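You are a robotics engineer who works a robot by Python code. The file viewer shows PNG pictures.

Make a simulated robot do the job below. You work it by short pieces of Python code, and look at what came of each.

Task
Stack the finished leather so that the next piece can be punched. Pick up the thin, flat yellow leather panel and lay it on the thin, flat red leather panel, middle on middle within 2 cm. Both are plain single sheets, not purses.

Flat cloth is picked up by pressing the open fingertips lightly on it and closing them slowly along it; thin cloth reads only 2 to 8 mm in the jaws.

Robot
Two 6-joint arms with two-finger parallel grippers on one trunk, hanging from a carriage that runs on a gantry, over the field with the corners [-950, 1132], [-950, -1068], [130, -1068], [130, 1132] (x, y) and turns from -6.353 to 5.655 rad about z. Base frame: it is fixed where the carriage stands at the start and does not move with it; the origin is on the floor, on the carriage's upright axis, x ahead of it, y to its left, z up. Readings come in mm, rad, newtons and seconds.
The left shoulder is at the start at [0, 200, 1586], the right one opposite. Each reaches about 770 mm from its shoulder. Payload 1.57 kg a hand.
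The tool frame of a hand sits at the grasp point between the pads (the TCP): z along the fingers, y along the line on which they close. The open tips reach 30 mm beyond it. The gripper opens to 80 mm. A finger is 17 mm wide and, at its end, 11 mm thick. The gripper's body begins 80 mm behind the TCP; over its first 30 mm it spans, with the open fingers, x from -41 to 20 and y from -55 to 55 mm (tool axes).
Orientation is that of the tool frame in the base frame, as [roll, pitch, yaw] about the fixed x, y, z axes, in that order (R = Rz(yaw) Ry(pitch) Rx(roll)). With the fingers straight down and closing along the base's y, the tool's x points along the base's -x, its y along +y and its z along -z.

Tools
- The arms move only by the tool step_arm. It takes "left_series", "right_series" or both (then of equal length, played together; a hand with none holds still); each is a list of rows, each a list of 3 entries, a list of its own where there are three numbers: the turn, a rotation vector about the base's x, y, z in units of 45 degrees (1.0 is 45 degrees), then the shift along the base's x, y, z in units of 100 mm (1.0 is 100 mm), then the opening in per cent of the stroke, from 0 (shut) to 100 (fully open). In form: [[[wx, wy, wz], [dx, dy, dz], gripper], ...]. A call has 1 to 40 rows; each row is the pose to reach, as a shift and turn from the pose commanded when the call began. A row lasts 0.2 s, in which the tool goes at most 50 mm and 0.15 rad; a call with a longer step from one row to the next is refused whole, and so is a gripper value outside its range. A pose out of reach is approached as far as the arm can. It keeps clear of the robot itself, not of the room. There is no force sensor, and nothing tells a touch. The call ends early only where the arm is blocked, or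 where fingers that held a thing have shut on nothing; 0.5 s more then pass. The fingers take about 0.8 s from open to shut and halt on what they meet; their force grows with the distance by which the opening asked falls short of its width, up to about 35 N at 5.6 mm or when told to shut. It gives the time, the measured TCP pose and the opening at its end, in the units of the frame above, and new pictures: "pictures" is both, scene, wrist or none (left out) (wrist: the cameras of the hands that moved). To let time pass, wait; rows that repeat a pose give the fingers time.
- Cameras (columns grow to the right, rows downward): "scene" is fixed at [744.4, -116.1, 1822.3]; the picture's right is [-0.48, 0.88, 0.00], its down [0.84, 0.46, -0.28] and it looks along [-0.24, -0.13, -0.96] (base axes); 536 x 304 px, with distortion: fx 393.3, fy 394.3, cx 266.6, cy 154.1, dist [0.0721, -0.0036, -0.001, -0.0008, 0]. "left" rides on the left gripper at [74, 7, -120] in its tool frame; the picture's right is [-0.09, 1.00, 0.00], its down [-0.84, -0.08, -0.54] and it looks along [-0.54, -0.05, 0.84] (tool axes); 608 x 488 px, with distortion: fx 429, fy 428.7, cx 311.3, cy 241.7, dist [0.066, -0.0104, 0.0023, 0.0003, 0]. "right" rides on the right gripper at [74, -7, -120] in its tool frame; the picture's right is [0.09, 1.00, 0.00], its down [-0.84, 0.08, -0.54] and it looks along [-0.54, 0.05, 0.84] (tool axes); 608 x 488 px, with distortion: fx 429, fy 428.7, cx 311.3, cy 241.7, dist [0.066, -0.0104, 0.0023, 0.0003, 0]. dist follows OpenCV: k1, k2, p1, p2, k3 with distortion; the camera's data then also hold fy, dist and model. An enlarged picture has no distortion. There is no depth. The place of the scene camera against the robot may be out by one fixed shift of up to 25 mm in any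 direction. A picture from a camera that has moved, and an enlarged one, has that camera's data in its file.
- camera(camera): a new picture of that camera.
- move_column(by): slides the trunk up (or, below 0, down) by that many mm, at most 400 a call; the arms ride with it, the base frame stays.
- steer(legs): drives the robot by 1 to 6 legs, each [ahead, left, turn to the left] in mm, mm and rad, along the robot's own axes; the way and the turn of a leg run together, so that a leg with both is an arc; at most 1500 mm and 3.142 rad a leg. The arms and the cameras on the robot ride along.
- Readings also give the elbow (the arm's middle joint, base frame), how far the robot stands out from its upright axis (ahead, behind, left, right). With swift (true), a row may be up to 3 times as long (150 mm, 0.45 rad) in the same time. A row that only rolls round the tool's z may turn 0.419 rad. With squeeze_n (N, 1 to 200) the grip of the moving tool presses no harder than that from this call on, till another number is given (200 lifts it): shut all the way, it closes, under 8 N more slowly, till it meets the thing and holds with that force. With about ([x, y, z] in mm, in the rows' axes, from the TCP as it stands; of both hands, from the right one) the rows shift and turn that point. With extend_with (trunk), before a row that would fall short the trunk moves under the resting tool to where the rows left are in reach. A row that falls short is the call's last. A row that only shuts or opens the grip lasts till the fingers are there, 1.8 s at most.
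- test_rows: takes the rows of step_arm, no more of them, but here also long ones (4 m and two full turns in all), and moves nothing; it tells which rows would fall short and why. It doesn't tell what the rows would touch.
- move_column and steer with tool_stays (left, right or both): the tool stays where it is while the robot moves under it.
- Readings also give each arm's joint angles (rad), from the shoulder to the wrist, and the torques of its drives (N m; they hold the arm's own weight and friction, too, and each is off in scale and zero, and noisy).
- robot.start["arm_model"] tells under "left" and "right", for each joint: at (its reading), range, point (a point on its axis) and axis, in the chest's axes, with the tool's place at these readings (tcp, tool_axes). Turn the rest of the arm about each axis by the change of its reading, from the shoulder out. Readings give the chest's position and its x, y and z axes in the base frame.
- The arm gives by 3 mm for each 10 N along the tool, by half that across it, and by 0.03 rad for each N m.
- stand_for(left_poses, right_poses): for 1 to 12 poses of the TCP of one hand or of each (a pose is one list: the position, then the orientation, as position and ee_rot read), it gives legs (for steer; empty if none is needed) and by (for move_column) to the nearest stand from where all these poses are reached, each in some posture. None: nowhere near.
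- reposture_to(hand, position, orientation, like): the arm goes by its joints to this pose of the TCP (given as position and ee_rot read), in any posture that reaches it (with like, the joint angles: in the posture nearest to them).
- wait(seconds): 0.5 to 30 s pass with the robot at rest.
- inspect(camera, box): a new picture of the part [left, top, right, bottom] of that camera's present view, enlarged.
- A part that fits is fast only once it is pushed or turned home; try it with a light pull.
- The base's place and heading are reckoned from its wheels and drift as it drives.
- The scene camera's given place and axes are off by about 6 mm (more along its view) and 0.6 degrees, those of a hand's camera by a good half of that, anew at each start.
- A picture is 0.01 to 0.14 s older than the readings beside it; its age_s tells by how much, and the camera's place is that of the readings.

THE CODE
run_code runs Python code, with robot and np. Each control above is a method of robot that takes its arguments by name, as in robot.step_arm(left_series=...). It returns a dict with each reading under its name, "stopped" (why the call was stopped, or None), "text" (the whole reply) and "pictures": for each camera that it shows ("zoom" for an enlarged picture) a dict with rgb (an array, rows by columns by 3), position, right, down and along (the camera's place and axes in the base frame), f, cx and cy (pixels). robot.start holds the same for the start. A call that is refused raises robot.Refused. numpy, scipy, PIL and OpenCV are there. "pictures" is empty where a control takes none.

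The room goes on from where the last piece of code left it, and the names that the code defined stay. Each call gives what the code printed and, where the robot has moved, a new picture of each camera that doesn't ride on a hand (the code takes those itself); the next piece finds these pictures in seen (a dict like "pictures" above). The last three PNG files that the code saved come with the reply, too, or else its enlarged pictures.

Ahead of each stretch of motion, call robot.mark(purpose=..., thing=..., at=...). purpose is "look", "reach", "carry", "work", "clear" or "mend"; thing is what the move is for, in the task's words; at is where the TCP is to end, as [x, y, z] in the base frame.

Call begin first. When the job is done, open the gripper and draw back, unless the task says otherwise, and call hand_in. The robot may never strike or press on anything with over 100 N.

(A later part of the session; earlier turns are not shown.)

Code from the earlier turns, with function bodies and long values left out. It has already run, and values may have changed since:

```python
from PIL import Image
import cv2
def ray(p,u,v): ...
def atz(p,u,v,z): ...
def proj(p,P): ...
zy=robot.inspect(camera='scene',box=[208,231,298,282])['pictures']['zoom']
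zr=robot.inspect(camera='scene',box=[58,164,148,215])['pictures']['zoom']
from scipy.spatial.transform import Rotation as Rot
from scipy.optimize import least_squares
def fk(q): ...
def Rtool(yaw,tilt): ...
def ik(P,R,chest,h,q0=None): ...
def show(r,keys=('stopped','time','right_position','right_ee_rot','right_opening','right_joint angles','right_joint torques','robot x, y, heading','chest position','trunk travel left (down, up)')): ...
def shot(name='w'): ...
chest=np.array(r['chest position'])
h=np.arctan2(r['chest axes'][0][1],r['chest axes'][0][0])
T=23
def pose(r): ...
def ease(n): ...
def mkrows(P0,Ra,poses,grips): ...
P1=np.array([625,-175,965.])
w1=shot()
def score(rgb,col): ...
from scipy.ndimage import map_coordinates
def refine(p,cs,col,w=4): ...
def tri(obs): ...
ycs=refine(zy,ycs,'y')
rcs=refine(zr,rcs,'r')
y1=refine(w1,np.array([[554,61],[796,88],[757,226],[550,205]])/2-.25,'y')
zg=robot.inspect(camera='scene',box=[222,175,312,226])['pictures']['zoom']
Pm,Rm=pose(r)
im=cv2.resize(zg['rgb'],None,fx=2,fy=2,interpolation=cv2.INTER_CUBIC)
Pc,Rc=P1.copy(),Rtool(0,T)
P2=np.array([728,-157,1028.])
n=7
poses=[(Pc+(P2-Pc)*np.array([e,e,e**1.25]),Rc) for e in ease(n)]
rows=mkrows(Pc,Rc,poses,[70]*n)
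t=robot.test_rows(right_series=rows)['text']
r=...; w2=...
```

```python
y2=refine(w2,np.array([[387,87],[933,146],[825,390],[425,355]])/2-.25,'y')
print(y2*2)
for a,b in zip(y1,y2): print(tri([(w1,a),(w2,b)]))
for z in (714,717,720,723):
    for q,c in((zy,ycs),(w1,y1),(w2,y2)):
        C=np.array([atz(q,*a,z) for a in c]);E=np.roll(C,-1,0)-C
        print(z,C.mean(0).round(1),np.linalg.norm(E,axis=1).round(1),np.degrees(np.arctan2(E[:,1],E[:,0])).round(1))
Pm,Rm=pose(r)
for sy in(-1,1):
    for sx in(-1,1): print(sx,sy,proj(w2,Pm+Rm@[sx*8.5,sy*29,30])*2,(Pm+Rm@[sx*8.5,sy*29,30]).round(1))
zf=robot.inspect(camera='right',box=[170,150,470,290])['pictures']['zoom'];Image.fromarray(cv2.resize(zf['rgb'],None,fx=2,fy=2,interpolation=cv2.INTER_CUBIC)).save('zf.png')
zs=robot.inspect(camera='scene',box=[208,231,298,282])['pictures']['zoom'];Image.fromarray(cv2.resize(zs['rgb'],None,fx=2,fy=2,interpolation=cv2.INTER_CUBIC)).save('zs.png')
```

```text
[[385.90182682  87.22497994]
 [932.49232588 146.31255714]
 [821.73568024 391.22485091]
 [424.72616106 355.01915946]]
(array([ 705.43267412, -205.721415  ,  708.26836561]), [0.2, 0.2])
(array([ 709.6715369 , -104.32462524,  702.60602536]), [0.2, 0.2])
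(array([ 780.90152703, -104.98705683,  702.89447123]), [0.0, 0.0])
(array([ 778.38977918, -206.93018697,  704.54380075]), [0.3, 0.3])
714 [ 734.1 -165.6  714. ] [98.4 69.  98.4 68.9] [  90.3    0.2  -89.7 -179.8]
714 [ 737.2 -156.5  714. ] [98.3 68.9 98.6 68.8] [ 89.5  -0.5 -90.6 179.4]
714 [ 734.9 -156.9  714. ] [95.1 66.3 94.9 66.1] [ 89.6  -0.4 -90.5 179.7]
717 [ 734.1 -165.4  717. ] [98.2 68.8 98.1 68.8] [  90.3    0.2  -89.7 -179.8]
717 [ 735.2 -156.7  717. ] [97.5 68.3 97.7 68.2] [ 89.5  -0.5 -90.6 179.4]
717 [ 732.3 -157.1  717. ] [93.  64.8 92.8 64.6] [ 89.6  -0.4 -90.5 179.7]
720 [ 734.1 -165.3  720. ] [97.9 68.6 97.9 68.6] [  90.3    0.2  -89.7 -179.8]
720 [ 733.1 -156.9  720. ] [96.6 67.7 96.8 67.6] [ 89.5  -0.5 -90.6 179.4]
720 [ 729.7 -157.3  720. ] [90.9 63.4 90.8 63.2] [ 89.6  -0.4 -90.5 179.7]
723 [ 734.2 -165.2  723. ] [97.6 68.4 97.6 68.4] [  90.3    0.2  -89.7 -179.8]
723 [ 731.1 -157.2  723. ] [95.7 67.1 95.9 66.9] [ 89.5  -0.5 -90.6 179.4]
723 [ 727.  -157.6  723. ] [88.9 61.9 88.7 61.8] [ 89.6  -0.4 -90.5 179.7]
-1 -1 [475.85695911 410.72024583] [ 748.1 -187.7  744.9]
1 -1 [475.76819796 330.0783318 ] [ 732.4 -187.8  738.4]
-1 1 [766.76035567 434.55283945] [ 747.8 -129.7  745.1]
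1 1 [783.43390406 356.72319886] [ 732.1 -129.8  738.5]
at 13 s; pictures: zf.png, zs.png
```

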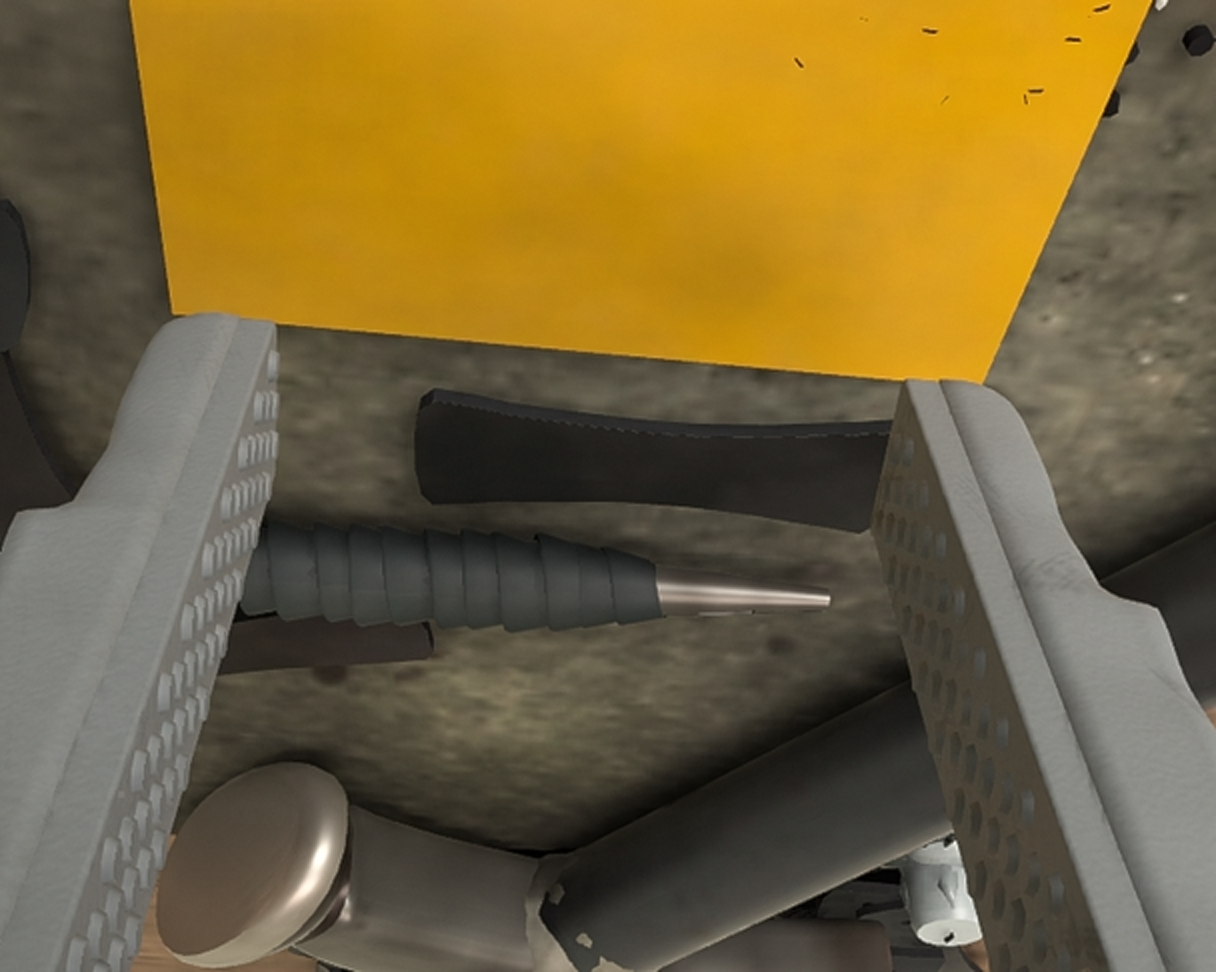

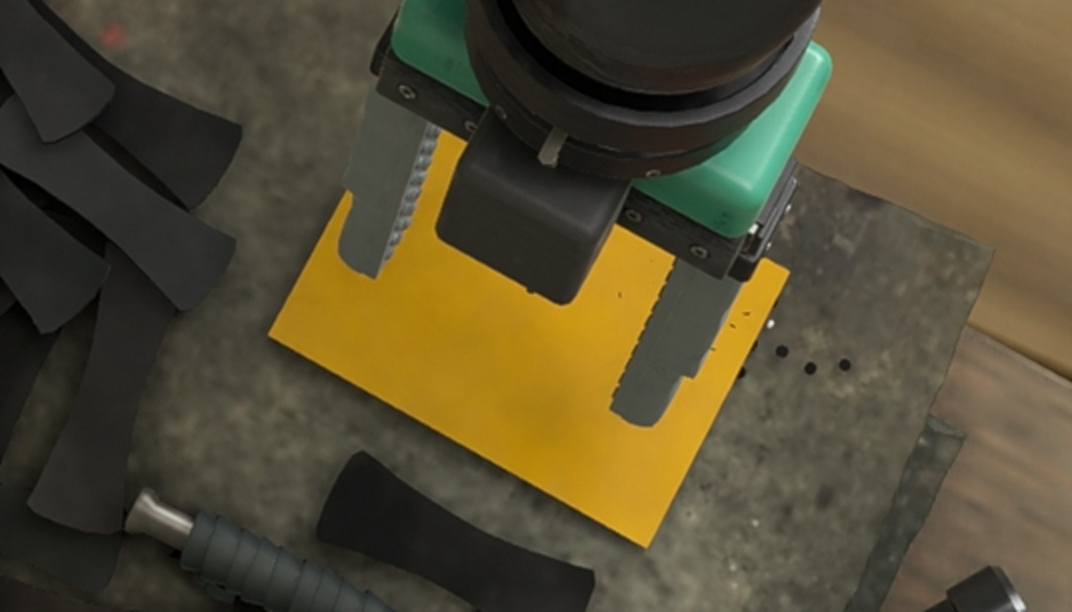

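```python
P_w1,R_w1=np.array([624.0,-175.4,964.9]),Rot.from_euler('xyz',[3.138,0.397,-3.141]).as_matrix()
P_w2,R_w2=pose(r)
def adj(p,e):
    Rm=np.c_[p['right'],p['down'],p['along']];q=dict(p)
    q['position']=p['position']+Rm@e[:3];R2=Rm@Rot.from_rotvec(e[3:]).as_matrix()
    q['right'],q['down'],q['along']=R2.T;return q
u2=lambda a:np.array(a,float)/2-.25
def res(x):
    ew,es=x[:6],x[6:12];z=x[12];C=np.c_[x[13:21].reshape(4,2),[z]*4];hw,hg,L=x[21:24];e1=x[24:30];e2=x[30:36]
    o=[ew[:3]/2.5,ew[3:]/.005,es[:3]/14,es[3:]/.008,[(hw-8)/1,(hg-29.4)/.4,(L-30)/1],e1[:3]/.5,e1[3:]/.002,e2[:3]/.5,e2[3:]/.002]
    for p,c in((adj(zy,es),ycs),(adj(w1,ew+e1),y1),(adj(w2,ew+e2),y2)):
        o+=[(proj(p,X)-uv)/.4 for X,uv in zip(C,c)]
    pf=adj(zf,ew)
    for t,uv in(((hw,-hg,L),(276,323)),((hw,hg,L),(907,380)),((-hw,hg,L),(869,527))):
        o.append((proj(pf,P_w2+R_w2@t)-u2(uv))/1.5)
    for p,P,R,a,b in((zg,P_w1,R_w1,(335,364),(612,512)),(zs,P_w2,R_w2,(376,279),(610,408))):
        p=adj(p,es)
        o+=[(proj(p,P+R@(-hw,-hg,L))-u2(a))/1.5,(proj(p,P+R@(-hw,hg,L))-u2(b))/1.5]
    return np.concatenate([np.ravel(a) for a in o])
x0=np.r_[np.zeros(12),705,np.array([atz(w2,*a,705)[:2] for a in y2]).ravel(),8,29.4,30,np.zeros(12)]
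o=least_squares(res,x0,x_scale='jac');x=o.x;sd=np.sqrt(np.diag(np.linalg.inv(o.jac.T@o.jac)))
np.set_printoptions(suppress=True,precision=3)
EW,ES=x[:6],x[6:12]
print(o.cost,EW,ES,x[12],sd[12],x[21:24]);C=x[13:21].reshape(4,2);print(C,C.mean(0),np.linalg.norm(np.roll(C,-1,0)-C,axis=1))
print(o.fun.round(1))
for z in(670,680,690):
    Cr=np.array([atz(adj(zr,ES),*a,z) for a in rcs]);E=np.roll(Cr,-1,0)-Cr
    print(z,Cr.mean(0).round(1),np.linalg.norm(E,axis=1).round(1),np.degrees(np.arctan2(E[:,1],E[:,0])).round(1))
```

```text
6.773260792517987 [-0.273 -4.963 -3.016  0.001  0.    -0.005] [ 5.911  0.269 -8.812 -0.003  0.003  0.006] 704.435004591436 1.2410536775218748 [ 8.264 29.668 30.015]
[[ 700.997 -207.334]
 [ 701.2   -107.232]
 [ 771.19  -107.515]
 [ 770.952 -207.583]] [ 736.085 -157.416] [100.103  69.99  100.068  69.956]
[-0.1 -2.  -1.2  0.1  0.1 -0.9  0.4  0.  -0.6 -0.4  0.3  0.8  0.3  0.7
  0.  -0.1 -0.3  0.3  0.4  0.1 -0.3 -0.1  0.1 -0.5 -0.4 -0.1  0.  -0.2
  0.1  0.2  0.4  0.3 -0.1 -0.2 -0.3 -0.   0.3 -0.5  0.  -0.2 -0.4  0.8
 -0.2  0.2 -0.3 -0.  -0.4 -0.1  0.5 -0.1  0.5  0.1 -0.  -0.8 -0.3  0.9
  0.2  0.2  0.1 -0.2 -0.2  0.1 -0.2 -0.1 -0.3]
670 [ 774.1 -638.4  670. ] [ 70.7 100.9  70.8 101. ] [ 140.    50.1  -39.9 -130. ]
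680 [ 773.8 -633.9  680. ] [ 70.1 100.   70.2 100.1] [ 140.    50.1  -39.9 -130. ]
690 [ 773.6 -629.3  690. ] [69.5 99.2 69.5 99.2] [ 140.    50.1  -39.9 -130. ]
at 13 s; pictures: none, as the robot has not moved
```

```python
robot.mark(purpose='reach',thing='yellow leather panel',at=[731,-157.5,734])
r=robot.move_column(by=-20);show(r)
Pm,Rm=pose(r)
d=np.array([731,-157.8,734.0])-Pm;print(d)
r=robot.step_arm(right_series=[[[0,0,0],(d*e/100).tolist(),70] for e in ease(5)]);show(r)
w3=shot()
```

```text
stopped : None
time : 13.8
right_position : [727.7, -157.6, 750.6]
right_ee_rot : [3.138, 0.397, -3.141]
right_opening : 58.1
right_joint angles : [0.717, 0.497, 0.0, 0.782, -0.255, -0.951, 0.679]
right_joint torques : [-0.04, 9.76, 0.06, 3.37, -0.24, 0.38, 0.02]
robot x, y, heading : [119.7, -313.5, 1.288]
chest position : [122.6, -311.7, 1307.3]
trunk travel left (down, up) : [-307.0, 329.0]
[  3.3  -0.2 -16.6]
stopped : None
time : 15.3
right_position : [731.6, -158.4, 736.6]
right_ee_rot : [3.141, 0.394, -3.139]
right_opening : 57.9
right_joint angles : [0.724, 0.574, 0.0, 0.572, -0.281, -0.826, 0.716]
right_joint torques : [0.57, 8.33, 0.02, 1.78, 0.06, 0.95, -0.05]
robot x, y, heading : [119.6, -313.5, 1.288]
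chest position : [122.2, -311.9, 1307.6]
trunk travel left (down, up) : [-307.0, 329.0]
at 15 s; pictures: scene, w.png
```

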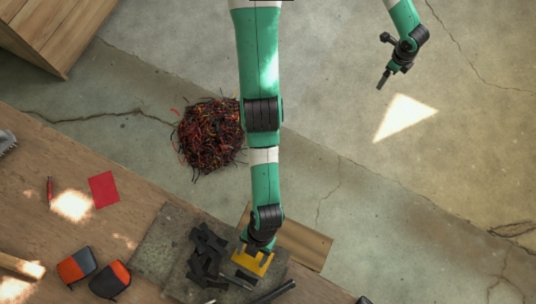

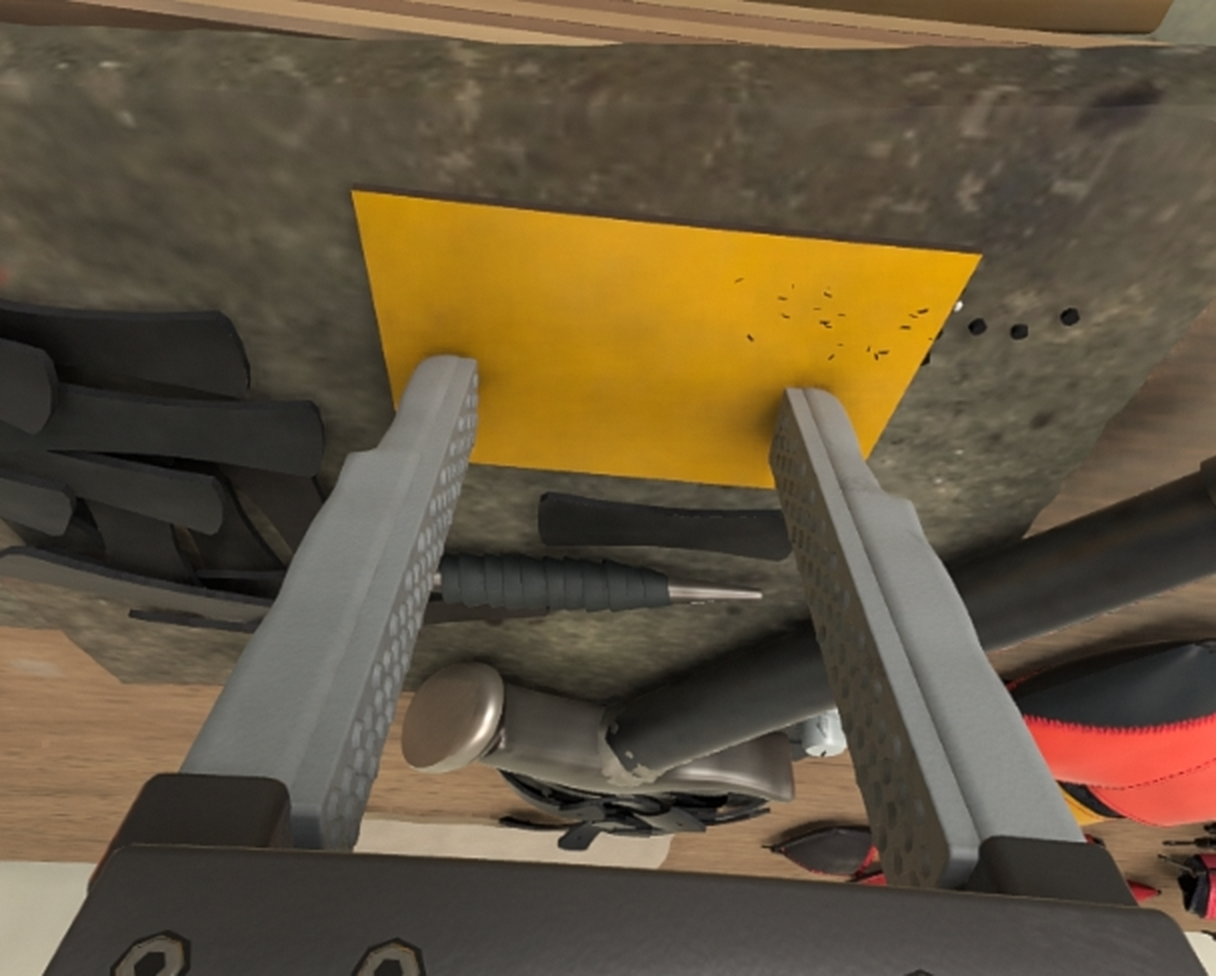

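```python
robot.mark(purpose='work',thing='yellow leather panel',at=[731,-158,736])
r=robot.step_arm(right_series=[[[0,0,0],[0,0,0],float(g)] for g in np.arange(65,-1,-5)]);show(r)
w4=shot()
zs2=robot.inspect(camera='scene',box=[208,231,298,282])['pictures']['zoom'];Image.fromarray(cv2.resize(zs2['rgb'],None,fx=2,fy=2,interpolation=cv2.INTER_CUBIC)).save('zs.png')
```

```text
stopped : None
time : 19.4
right_position : [735.7, -157.6, 736.1]
right_ee_rot : [-3.141, 0.407, -3.136]
right_opening : 0.0
right_joint angles : [0.721, 0.586, 0.0, 0.541, -0.3, -0.801, 0.733]
right_joint torques : [-0.79, 6.07, 0.0, 0.32, 0.42, -0.26, 0.03]
robot x, y, heading : [119.7, -313.5, 1.288]
chest position : [122.5, -312.5, 1308.4]
trunk travel left (down, up) : [-307.0, 329.0]
at 19 s; pictures: scene, w.png, zs.png
```

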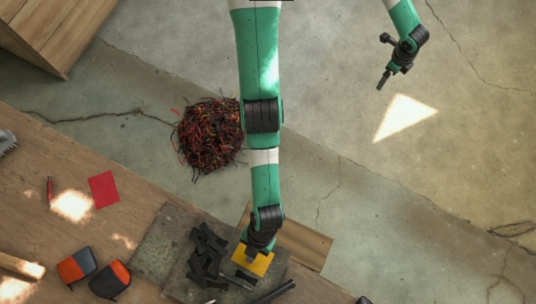

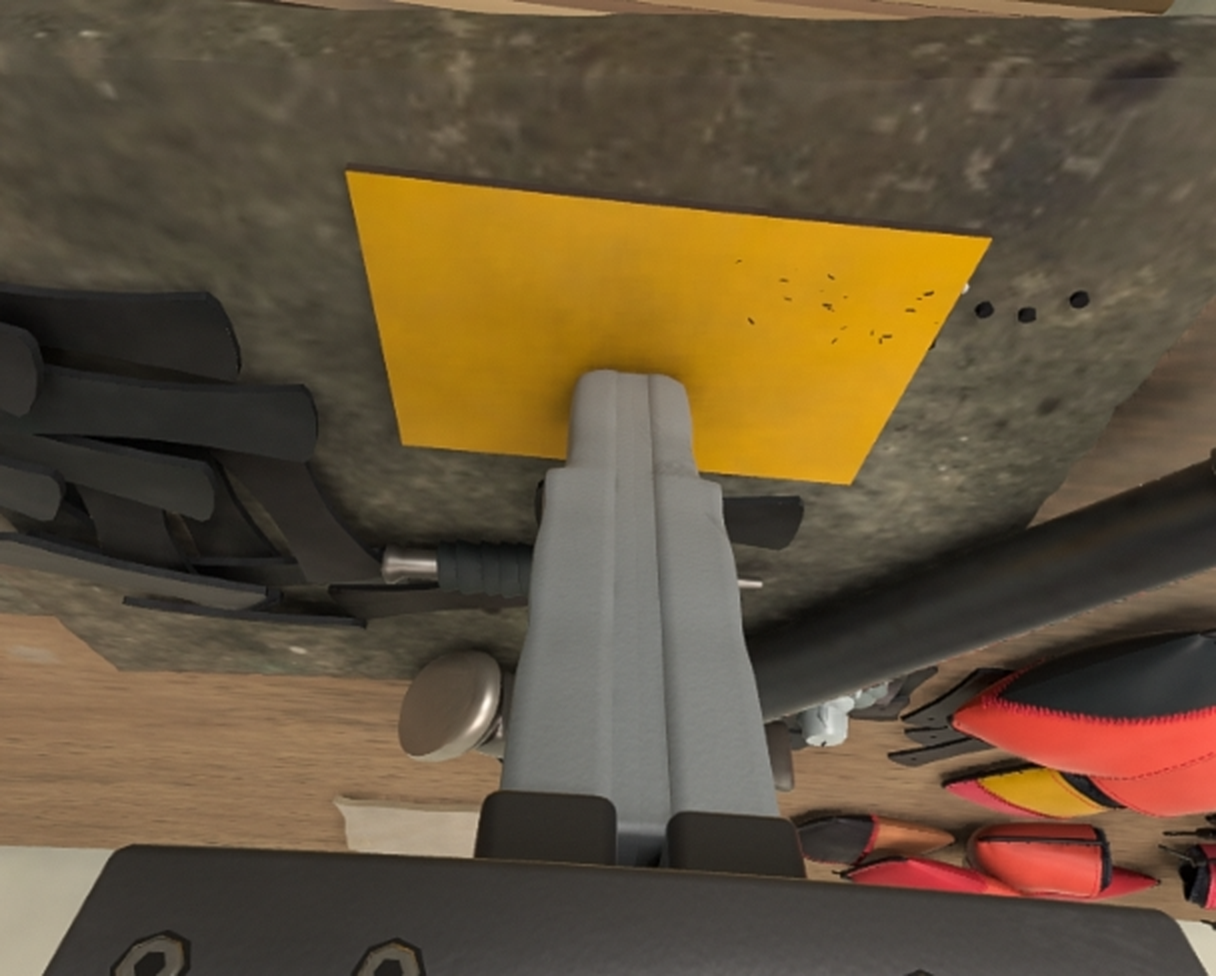

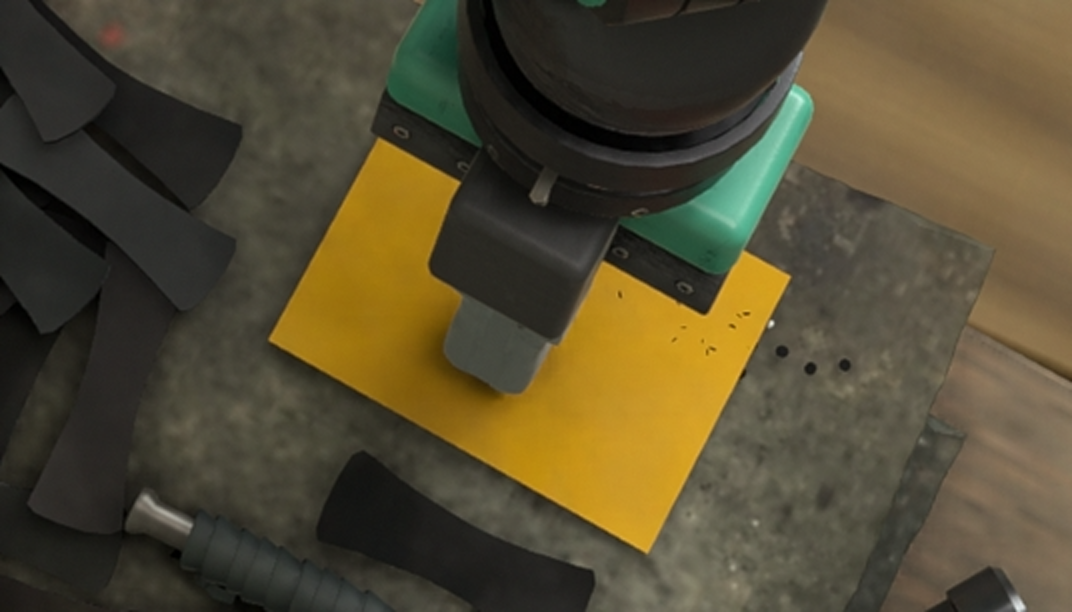

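```python
def zoom(cam,box,name):
    p=robot.inspect(camera=cam,box=box)['pictures']['zoom'];Image.fromarray(cv2.resize(p['rgb'],None,fx=2,fy=2,interpolation=cv2.INTER_CUBIC)).save(name+'.png');return p
za=zoom('right',[150,60,270,156],'za');zb_=zoom('right',[255,140,375,236],'zb');zc=zoom('right',[430,95,550,191],'zc')
y4=refine(w4,u2([[346,171],[991,238],[851,485],[402,444]]),'y')
for z in(703,704.4,706):
    Cq=np.array([atz(adj(w4,EW),*a,z) for a in u2([[346,171],[991,238],[851,485],[402,444]])]);print(z,Cq.mean(0),np.linalg.norm(np.roll(Cq,-1,0)-Cq,axis=1))
chest=np.array(r['chest position'])
for yaw in(70,80,90):
    for t in(20,25,30,35):
        ok=[z for z in range(690,830,4) if ik([734,-160,z],Rtool(yaw,t),chest,h)[1]<0.3];print(yaw,t,ok[:1],ok[-1:])
```

```text
703 [ 738.557 -155.009  703.   ] [100.934  70.896 101.5    70.515]
704.4 [ 737.021 -155.147  704.4  ] [ 99.669  70.007 100.227  69.631]
706 [ 735.265 -155.305  706.   ] [98.223 68.991 98.773 68.62 ]
70 20 [750] [754]
70 25 [746] [754]
70 30 [746] [758]
70 35 [746] [762]
80 20 [] []
80 25 [762] [762]
80 30 [762] [762]
80 35 [766] [766]
90 20 [] []
90 25 [] []
90 30 [] []
90 35 [] []
at 19 s; pictures: za.png, zb.png, zc.png
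```

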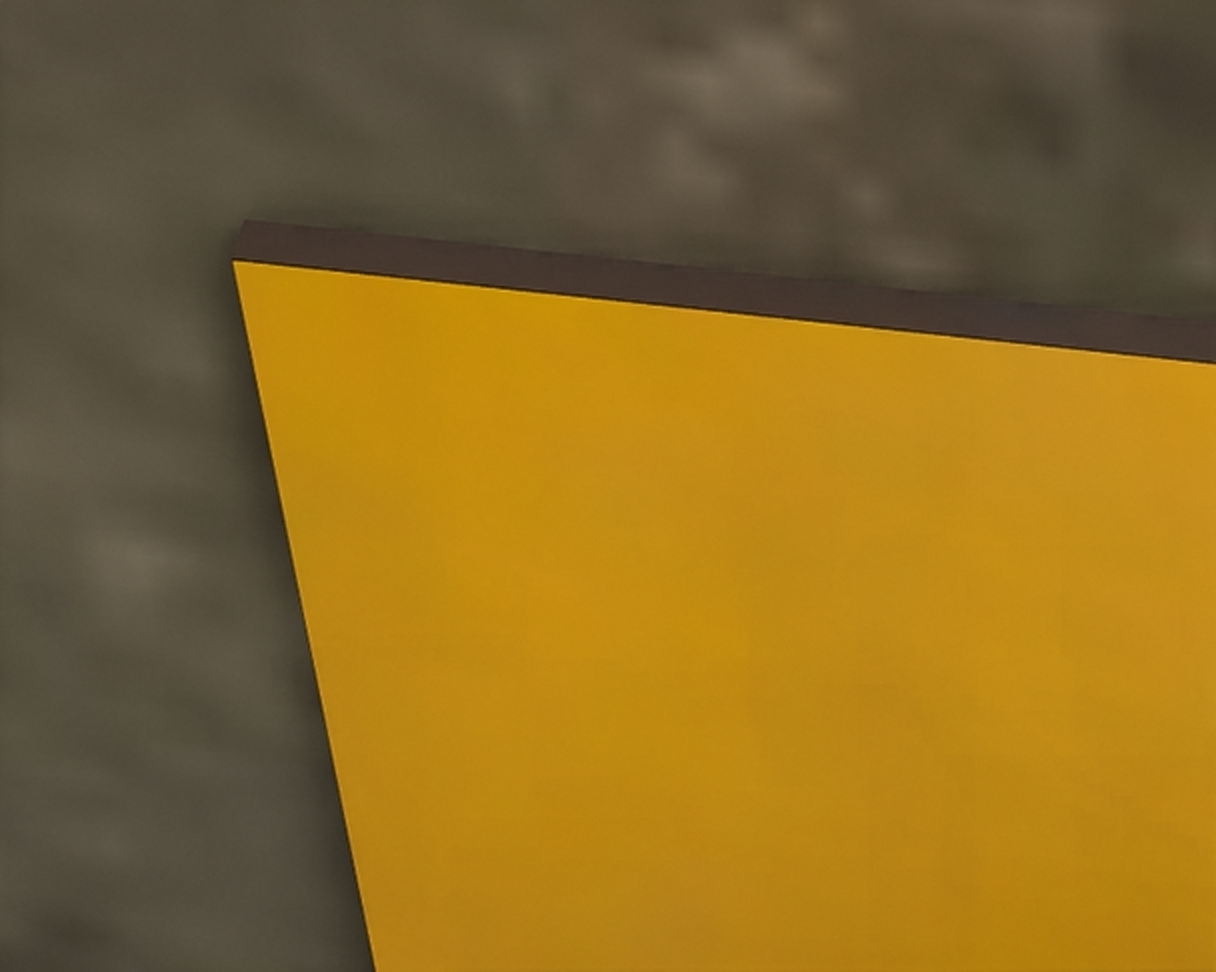

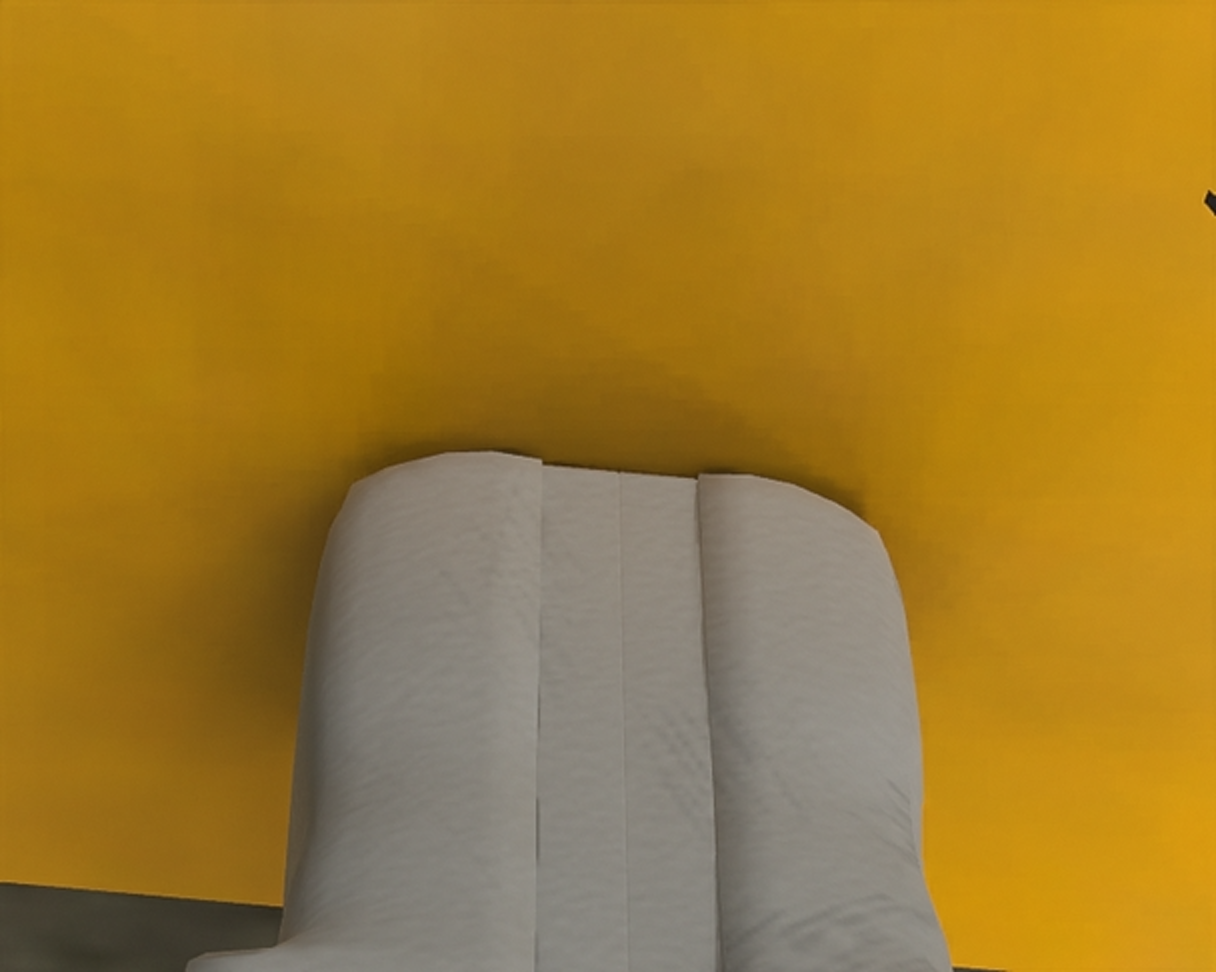

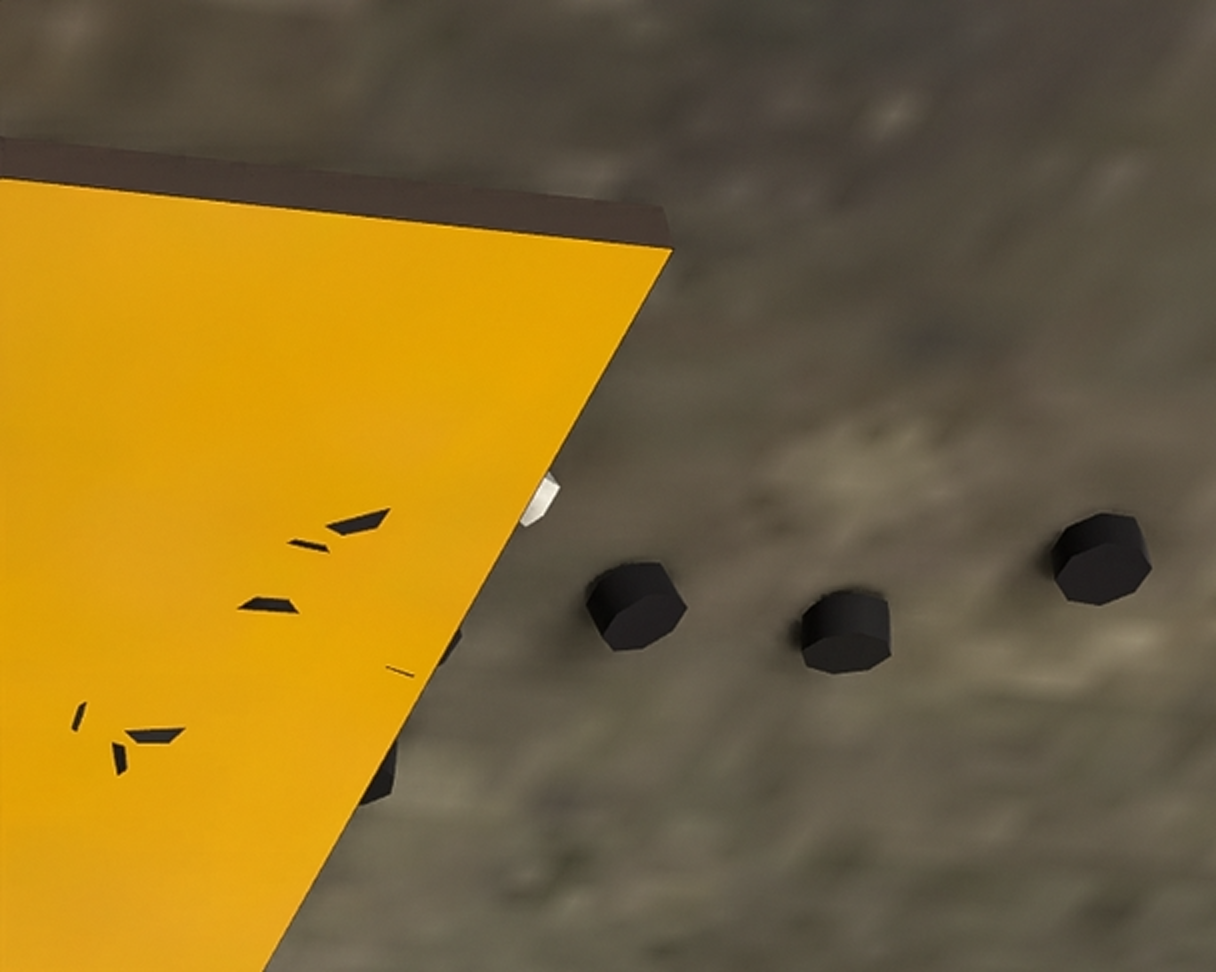

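```python
Y=np.array([737.0,-155.8])
def ikf(P,R,chest,h):
    best=[]
    for q4 in(-2.6,2.6):
        for q6 in(-2,0,2):
            q,e=ik(P,R,chest,h,np.array([0.9,0.6,0,1.0,q4,1.0,q6]))
            if e<0.3 and not any(np.allclose(q,b,atol=.02) for b in best): best.append(q)
    return best
for t in(14,16,18,20):
    for z,dz in((835,0),(755,-80),(734,-80),(800,-80)):
        print(t,z,dz,ikf([*Y,z],Rtool(90,t),chest+[0,0,dz],h))
print('red')
for dy in(-150,-250,-350,-470):
    for z,dz in((790,-80),(713,-80),(713,-130)):
        print(dy,z,dz,ikf([774,-634,z],Rtool(50,18),chest+[0,dy,dz],h))
Pm,Rm=pose(r)
for t in(35,40,45,50):
    ok=[z for z in range(730,900,5) if ik([733,-157,z],Rtool(0,t),chest,h)[1]<0.3];print(t,ok[:1],ok[-1:])
```

```text
14 835 0 []
14 755 -80 []
14 734 -80 []
14 800 -80 []
16 835 0 []
16 755 -80 []
16 734 -80 []
16 800 -80 []
18 835 0 [array([ 0.958,  0.663,  0.   ,  0.875, -2.842,  1.44 ,  1.873])]
18 755 -80 [array([ 0.958,  0.663,  0.   ,  0.875, -2.842,  1.44 ,  1.873])]
18 734 -80 [array([ 0.958,  0.694,  0.   ,  0.724, -2.835,  1.326,  1.836])]
18 800 -80 [array([ 0.958,  0.647,  0.   ,  1.095, -2.844,  1.635,  1.933])]
20 835 0 [array([ 0.974,  0.653,  0.   ,  0.883, -2.807,  1.433,  1.853])]
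20 755 -80 [array([ 0.974,  0.653,  0.   ,  0.883, -2.807,  1.433,  1.853])]
20 734 -80 [array([ 0.974,  0.683,  0.   ,  0.734, -2.799,  1.321,  1.812])]
20 800 -80 [array([ 0.974,  0.637,  0.   ,  1.104, -2.81 ,  1.627,  1.92 ])]
red
-150 790 -80 [array([ 1.671,  0.654,  0.   ,  1.041, -2.843,  1.594,  1.905])]
-150 713 -80 [array([ 1.671,  0.79 ,  0.   ,  0.431, -2.813,  1.143,  1.758])]
-150 713 -130 [array([ 1.671,  0.664,  0.   ,  0.906, -2.842,  1.476,  1.869])]
-250 790 -80 []
-250 713 -80 [array([ 1.449,  0.574,  0.   ,  0.86 , -2.861,  1.281,  2.045])]
-250 713 -130 []
-350 790 -80 []
-350 713 -80 []
-350 713 -130 []
-470 790 -80 []
-470 713 -80 []
-470 713 -130 []
35 [730] [780]
40 [730] [800]
45 [730] [820]
50 [730] [840]
at 19 s; pictures: none, as the robot has not moved
```

```python
n=10;E=ease(n)
Pc=np.array([731,-157.8,734.]);Rc=Rtool(0,T)
P3=np.array([735,-157,828.])
poses=[(Pc+(P3-Pc)*e,Rtool(0,T+(50-T)*e**1.15)) for e in E]
print([round(float(ik(P,R,chest,h)[1]),1) for P,R in poses])
rows=mkrows(Pc,Rc,poses,[0,0,12,24,36,48,60,72,84,96])
t=robot.test_rows(right_series=rows)['text'];print(t)
if t.startswith('every'):
    robot.mark(purpose='mend',thing='yellow leather panel',at=[737,-158,835])
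    r=robot.step_arm(right_series=rows);show(r)
    T2=20;Rg=Rtool(90,T2);P4=np.array([736.5,-159,835.])
    qg=ikf(P4,Rg,chest,h)[0]
    try:
        r=robot.reposture_to(hand='right',position=P4.tolist(),orientation=Rot.from_matrix(Rg).as_euler('xyz').tolist(),like=qg.tolist());show(r)
    except robot.Refused as e: print('refused',e)
    w5=shot()
```

```text
[0.0, 0.0, 0.0, 0.0, 0.0, 0.0, 0.0, 0.0, 0.0, 0.0]
every row is in reach
stopped : None
time : 21.9
right_position : [735.8, -157.6, 827.1]
right_ee_rot : [3.139, 0.869, -3.138]
right_opening : 76.7
right_joint angles : [0.588, 0.204, 0.0, 1.312, -0.672, -0.899, 0.951]
right_joint torques : [-0.24, 7.47, 0.01, 4.48, -0.53, 0.37, -0.06]
robot x, y, heading : [119.7, -313.5, 1.288]
chest position : [122.1, -312.2, 1306.1]
trunk travel left (down, up) : [-307.0, 329.0]
refused it found no way there; nothing moved
at 22 s; pictures: scene, w.png
```

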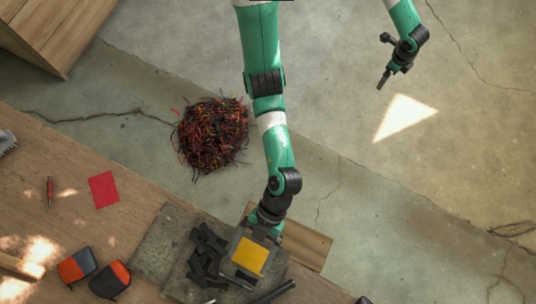

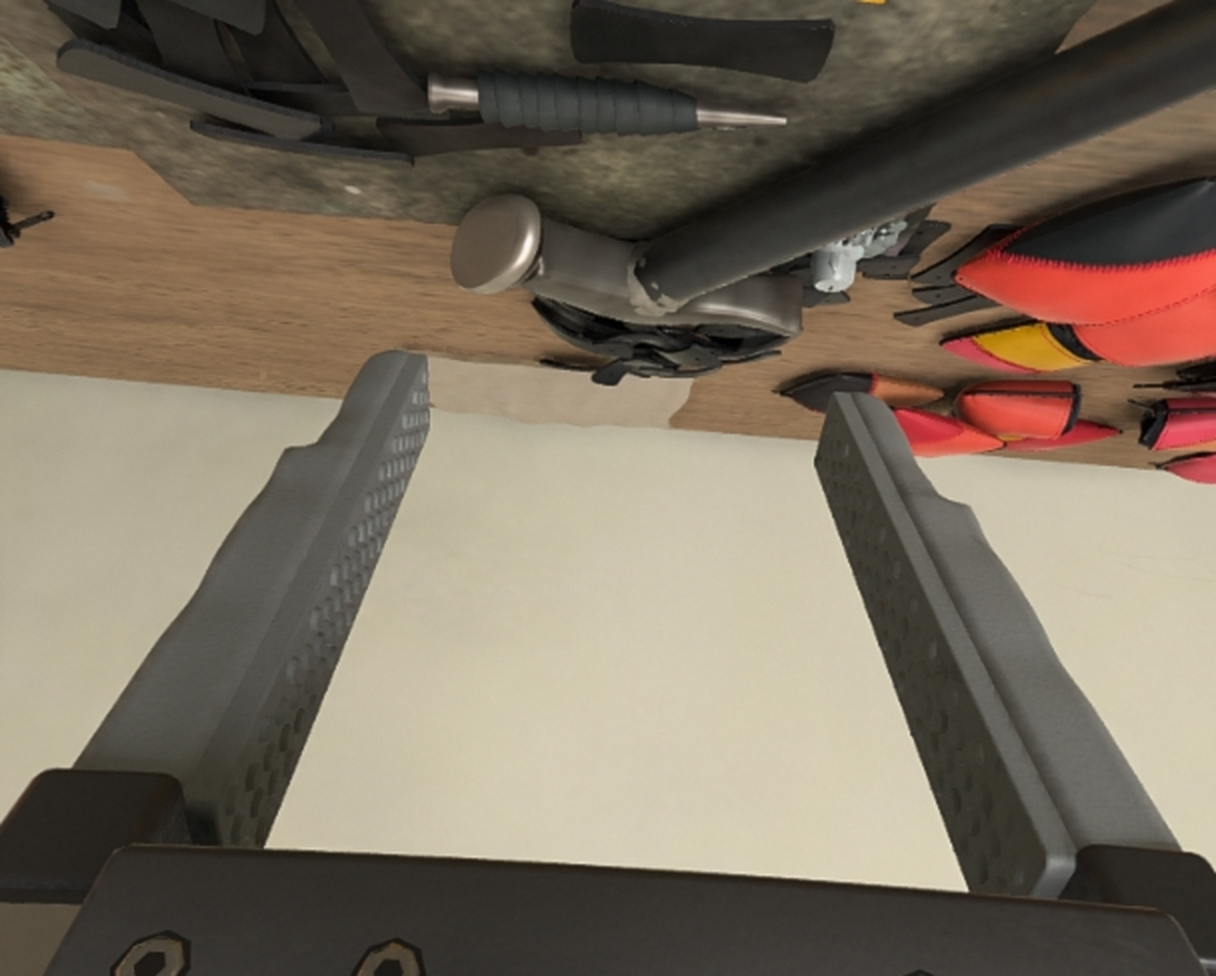

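```python
chest=np.array(r['chest position']);Rz=Rot.from_euler('z',h).as_matrix()
Pc,Rc=P3.copy(),Rtool(0,50)
qa,_=ik(Pc,Rc,chest,h,np.array(r['right_joint angles']))
def fkw(q):
    p,R=fk(q);return chest+Rz@p,Rz@R
print('joint-linear',[fkw(qa+(qg-qa)*e)[0].round() for e in(.25,.5,.75)])
n=24;poses=[];qs=[]
tt=np.arange(1,n+1)/n;E=0.5*tt+0.5*ease(n)
for e in E:
    q=qa+(qg-qa)*e;tgt=Pc+(P4-Pc)*e+np.array([0,10,30])*np.sin(np.pi*e)
    def f(x):
        qq=q.copy();qq[[0,1,3]]=x;return fkw(qq)[0]-tgt
    q[[0,1,3]]=least_squares(f,q[[0,1,3]]).x
    P,R=fkw(q);st=Rot.from_matrix(R@(poses[-1][1] if poses else Rc).T).magnitude()
    poses.append((P,R));qs.append(q.copy());print(q,P.round(),round(st,3),(P+R@[100,0,-110]).round())
rows=mkrows(Pc,Rc,poses,[96]*n)
print(robot.test_rows(right_series=rows)['text'])
```

```text
joint-linear [array([ 821., -100.,  952.]), array([816., -25., 984.]), array([779., -29., 907.])]
[ 0.577  0.178  0.     1.333 -0.725 -0.86   0.976] [ 735. -156.  830.] 0.057 [ 587. -161.  817.]
[ 0.575  0.153  0.     1.337 -0.783 -0.796  1.   ] [ 735. -156.  833.] 0.065 [ 588. -165.  812.]
[ 0.577  0.127  0.     1.337 -0.85  -0.722  1.028] [ 735. -155.  836.] 0.072 [ 590. -171.  807.]
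[ 0.585  0.102  0.     1.335 -0.925 -0.639  1.059] [ 735. -154.  840.] 0.077 [ 593. -177.  802.]
[ 0.602  0.078  0.     1.33  -1.008 -0.547  1.094] [ 735. -153.  843.] 0.081 [ 597. -184.  797.]
[ 0.626  0.057  0.     1.324 -1.099 -0.447  1.132] [ 735. -152.  847.] 0.084 [ 602. -192.  794.]
[ 0.661  0.04   0.     1.318 -1.195 -0.34   1.173] [ 735. -151.  850.] 0.085 [ 608. -200.  791.]
[ 0.704  0.026  0.     1.312 -1.298 -0.227  1.216] [ 735. -150.  854.] 0.085 [ 615. -209.  790.]
[ 0.755  0.018  0.     1.309 -1.405 -0.109  1.261] [ 736. -149.  857.] 0.085 [ 622. -218.  790.]
[ 0.811  0.015  0.     1.309 -1.515  0.013  1.307] [ 736. -148.  859.] 0.085 [ 630. -227.  791.]
[ 0.869  0.017  0.     1.313 -1.628  0.138  1.354] [ 736. -148.  861.] 0.085 [ 638. -237.  793.]
[ 0.926  0.026  0.     1.321 -1.741  0.264  1.402] [ 736. -148.  861.] 0.088 [ 646. -247.  797.]
[ 0.978  0.041  0.     1.332 -1.855  0.39   1.45 ] [ 736. -148.  861.] 0.091 [ 654. -257.  802.]
[ 1.022  0.062  0.     1.346 -1.968  0.515  1.497] [ 736. -149.  861.] 0.095 [ 662. -266.  808.]
[ 1.055  0.089  0.     1.36  -2.078  0.637  1.543] [ 736. -150.  859.] 0.1 [ 670. -275.  815.]
[ 1.077  0.122  0.     1.372 -2.185  0.755  1.588] [ 736. -150.  857.] 0.103 [ 678. -283.  824.]
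[ 1.087  0.16   0.     1.379 -2.288  0.868  1.631] [ 736. -152.  854.] 0.106 [ 686. -290.  834.]
[ 1.086  0.203  0.     1.378 -2.384  0.975  1.672] [ 736. -153.  851.] 0.106 [ 693. -295.  844.]
[ 1.077  0.25   0.     1.367 -2.475  1.075  1.709] [ 736. -154.  848.] 0.106 [ 700. -298.  855.]
[ 1.061  0.301  0.     1.343 -2.558  1.167  1.744] [ 736. -155.  845.] 0.104 [ 707. -300.  865.]
[ 1.042  0.356  0.     1.303 -2.633  1.25   1.776] [ 736. -156.  842.] 0.102 [ 713. -299.  875.]
[ 1.021  0.418  0.     1.244 -2.7    1.324  1.804] [ 736. -157.  839.] 0.1 [ 719. -298.  884.]
[ 1.     0.49   0.     1.156 -2.758  1.388  1.828] [ 736. -158.  837.] 0.102 [ 725. -295.  893.]
[ 0.981  0.594  0.     0.997 -2.807  1.442  1.849] [ 736. -159.  835.] 0.122 [ 733. -292.  902.]
every row is in reach
at 22 s; pictures: scene
```

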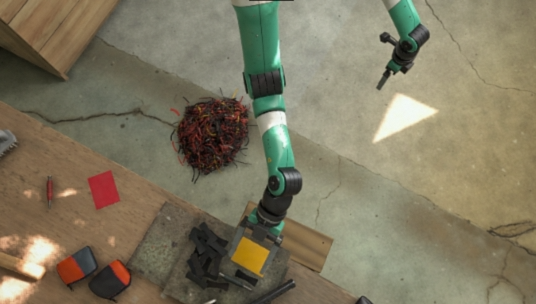

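```python
print(Rot.from_matrix(poses[-1][1]@Rg.T).as_rotvec())
poses[-1]=(P4,Rg)
rows=mkrows(Pc,Rc,poses,[96]*n)
t=robot.test_rows(right_series=rows)['text'];print(t)
if t.startswith('every'):
    robot.mark(purpose='mend',thing='yellow leather panel',at=[736.5,-159,750])
    r=robot.step_arm(right_series=rows);show(r)
    if r['stopped'] is None and np.linalg.norm(pose(r)[0]-P4)<6:
        robot.mark(purpose='reach',thing='yellow leather panel',at=[736.5,-159,750])
        r=robot.move_column(by=-85);show(r)
    w5=shot();zs3=zoom('scene',[208,231,298,282],'zs')
```

```text
[ 0.014 -0.046 -0.001]
every row is in reach
Traceback (most recent call last):
  File "code19", line 8, in <module>
    r=robot.step_arm(right_series=rows);show(r)
Refused: row 24 steps farther than a row can; nothing moved
at 22 s; pictures: scene
```

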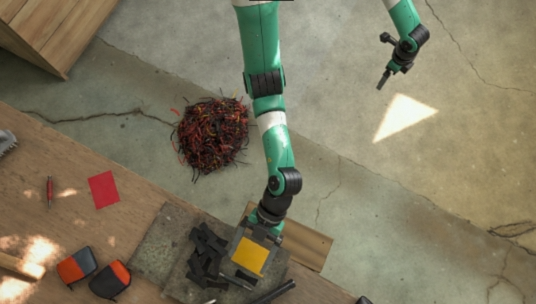

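```python
dv=Rot.from_matrix(Rg@poses[-2][1].T).as_rotvec()
poses=poses[:-1]+[((poses[-2][0]+P4)/2,Rot.from_rotvec(dv*.6).as_matrix()@poses[-2][1]),(P4,Rg)]
rows=mkrows(Pc,Rc,poses,[96]*len(poses))
t=robot.test_rows(right_series=rows)['text'];print(t)
if t.startswith('every'):
    robot.mark(purpose='mend',thing='yellow leather panel',at=P4.tolist())
    r=robot.step_arm(right_series=rows);show(r)
    if r['stopped'] is None and np.linalg.norm(pose(r)[0]-P4)<6:
        robot.mark(purpose='reach',thing='yellow leather panel',at=[736.5,-159,750])
        r=robot.move_column(by=-85);show(r)
    w5=shot();zs3=zoom('scene',[208,231,298,282],'zs')
```

```text
every row is in reach
stopped : None
time : 27.6
right_position : [735.7, -159.3, 834.2]
right_ee_rot : [3.139, 0.351, -1.571]
right_opening : 76.7
right_joint angles : [0.983, 0.653, 0.0, 0.88, -2.805, 1.435, 1.843]
right_joint torques : [-0.56, 11.72, 0.0, 3.56, 0.24, -0.01, 0.02]
robot x, y, heading : [119.7, -313.5, 1.288]
chest position : [122.1, -312.2, 1306.1]
trunk travel left (down, up) : [-307.0, 329.0]
stopped : None
time : 29.3
right_position : [738.2, -159.9, 748.6]
right_ee_rot : [3.139, 0.349, -1.571]
right_opening : 76.7
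right_joint angles : [0.983, 0.653, 0.0, 0.88, -2.805, 1.435, 1.845]
right_joint torques : [-0.18, 11.75, 0.03, 3.53, 0.34, -0.18, -0.06]
robot x, y, heading : [119.7, -313.5, 1.288]
chest position : [121.4, -313.1, 1223.1]
trunk travel left (down, up) : [-222.0, 414.0]
at 29 s; pictures: scene, w.png, zs.png
```

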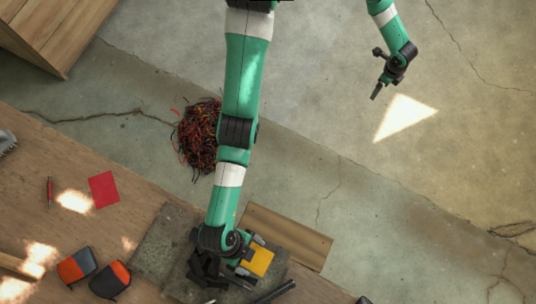

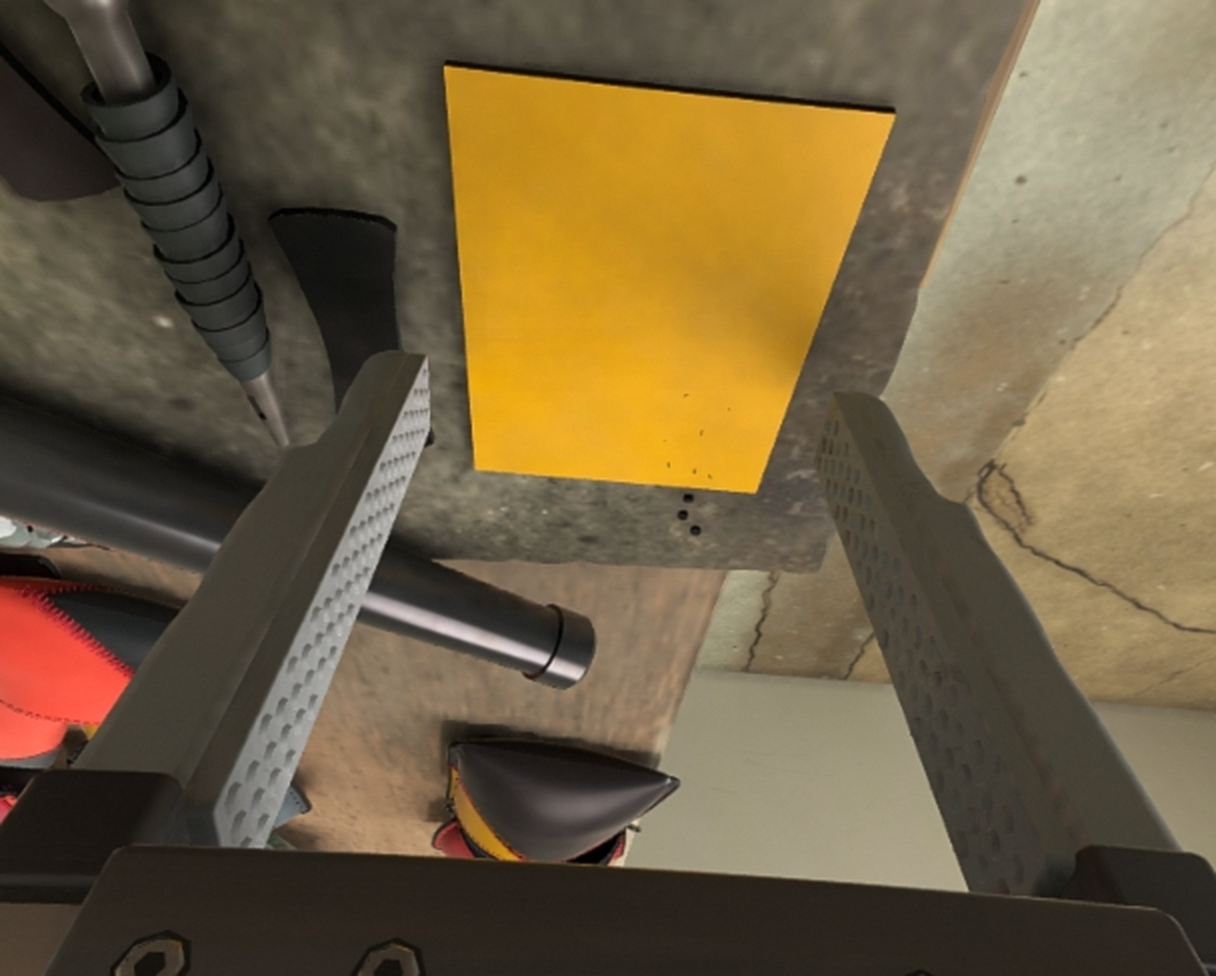

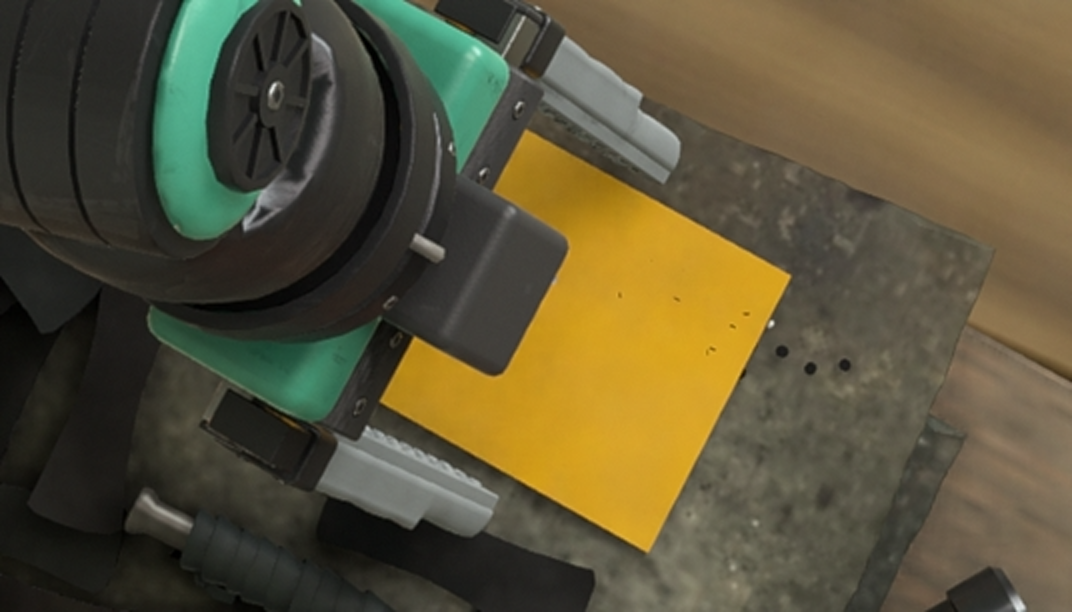

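```python
def fitrect(p,uv,flat=True,x0=None):
    # corners given in order; first edge is a short one
    def mk(x,sg):
        L=np.array([[-50,-35*sg,0],[-50,35*sg,0],[50,35*sg,0],[50,-35*sg,0]])
        return x[:3]+Rot.from_euler('xyz',[0,0,x[3]] if flat else [x[4],x[5],x[3]]).apply(L)
    C=np.array([atz(p,*a,x0) for a in uv]);d=C[2]-C[1];out=[]
    for sg in(1,-1):
        o=least_squares(lambda x:np.ravel([proj(p,X)-a for X,a in zip(mk(x,sg),uv)]),np.r_[C.mean(0),np.arctan2(d[1],d[0]),[] if flat else [0,0]]);out.append(o)
    o=min(out,key=lambda o:o.cost);return o.x[:3],np.degrees(o.x[3:]),o.cost
y5=refine(w5,u2([[444,66],[894,113],[755,492],[475,469]]),'y')
print(fitrect(adj(w5,EW),y5,True,704),fitrect(adj(w5,EW),y5,False,704))
Pm,Rm=pose(r)
for sy in(-1,1): print(proj(adj(w5,EW),Pm+Rm@[8.26,sy*39,30])*2,Pm+Rm@[8.26,sy*39,30],Pm+Rm@[-8.26,sy*39,30])
a=adj(zs3,ES)
print([atz(a,*u2(k),723).round(1) for k in((665,183),(499,497))],[atz(a,*u2(k),704.4).round(1) for k in((791,275),(648,552))])
```

```text
(array([ 734.792, -155.42 ,  704.416]), array([89.777]), np.float64(0.045110521124825775)) (array([ 734.797, -155.484,  704.485]), array([89.765, -0.062,  0.105]), np.float64(0.00655140899922892))
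[412.936 351.605] [ 777.123 -157.377  717.489] [ 777.126 -141.853  723.138]
[820.676 387.941] [ 699.123 -157.43   717.679] [ 699.126 -141.906  723.328]
[array([ 698. , -141.8,  723. ]), array([ 776.7, -142.2,  723. ])] [array([ 701.8, -106.7,  704.4]), array([ 771.7, -106.8,  704.4])]
at 29 s; pictures: none, as the robot has not moved
```

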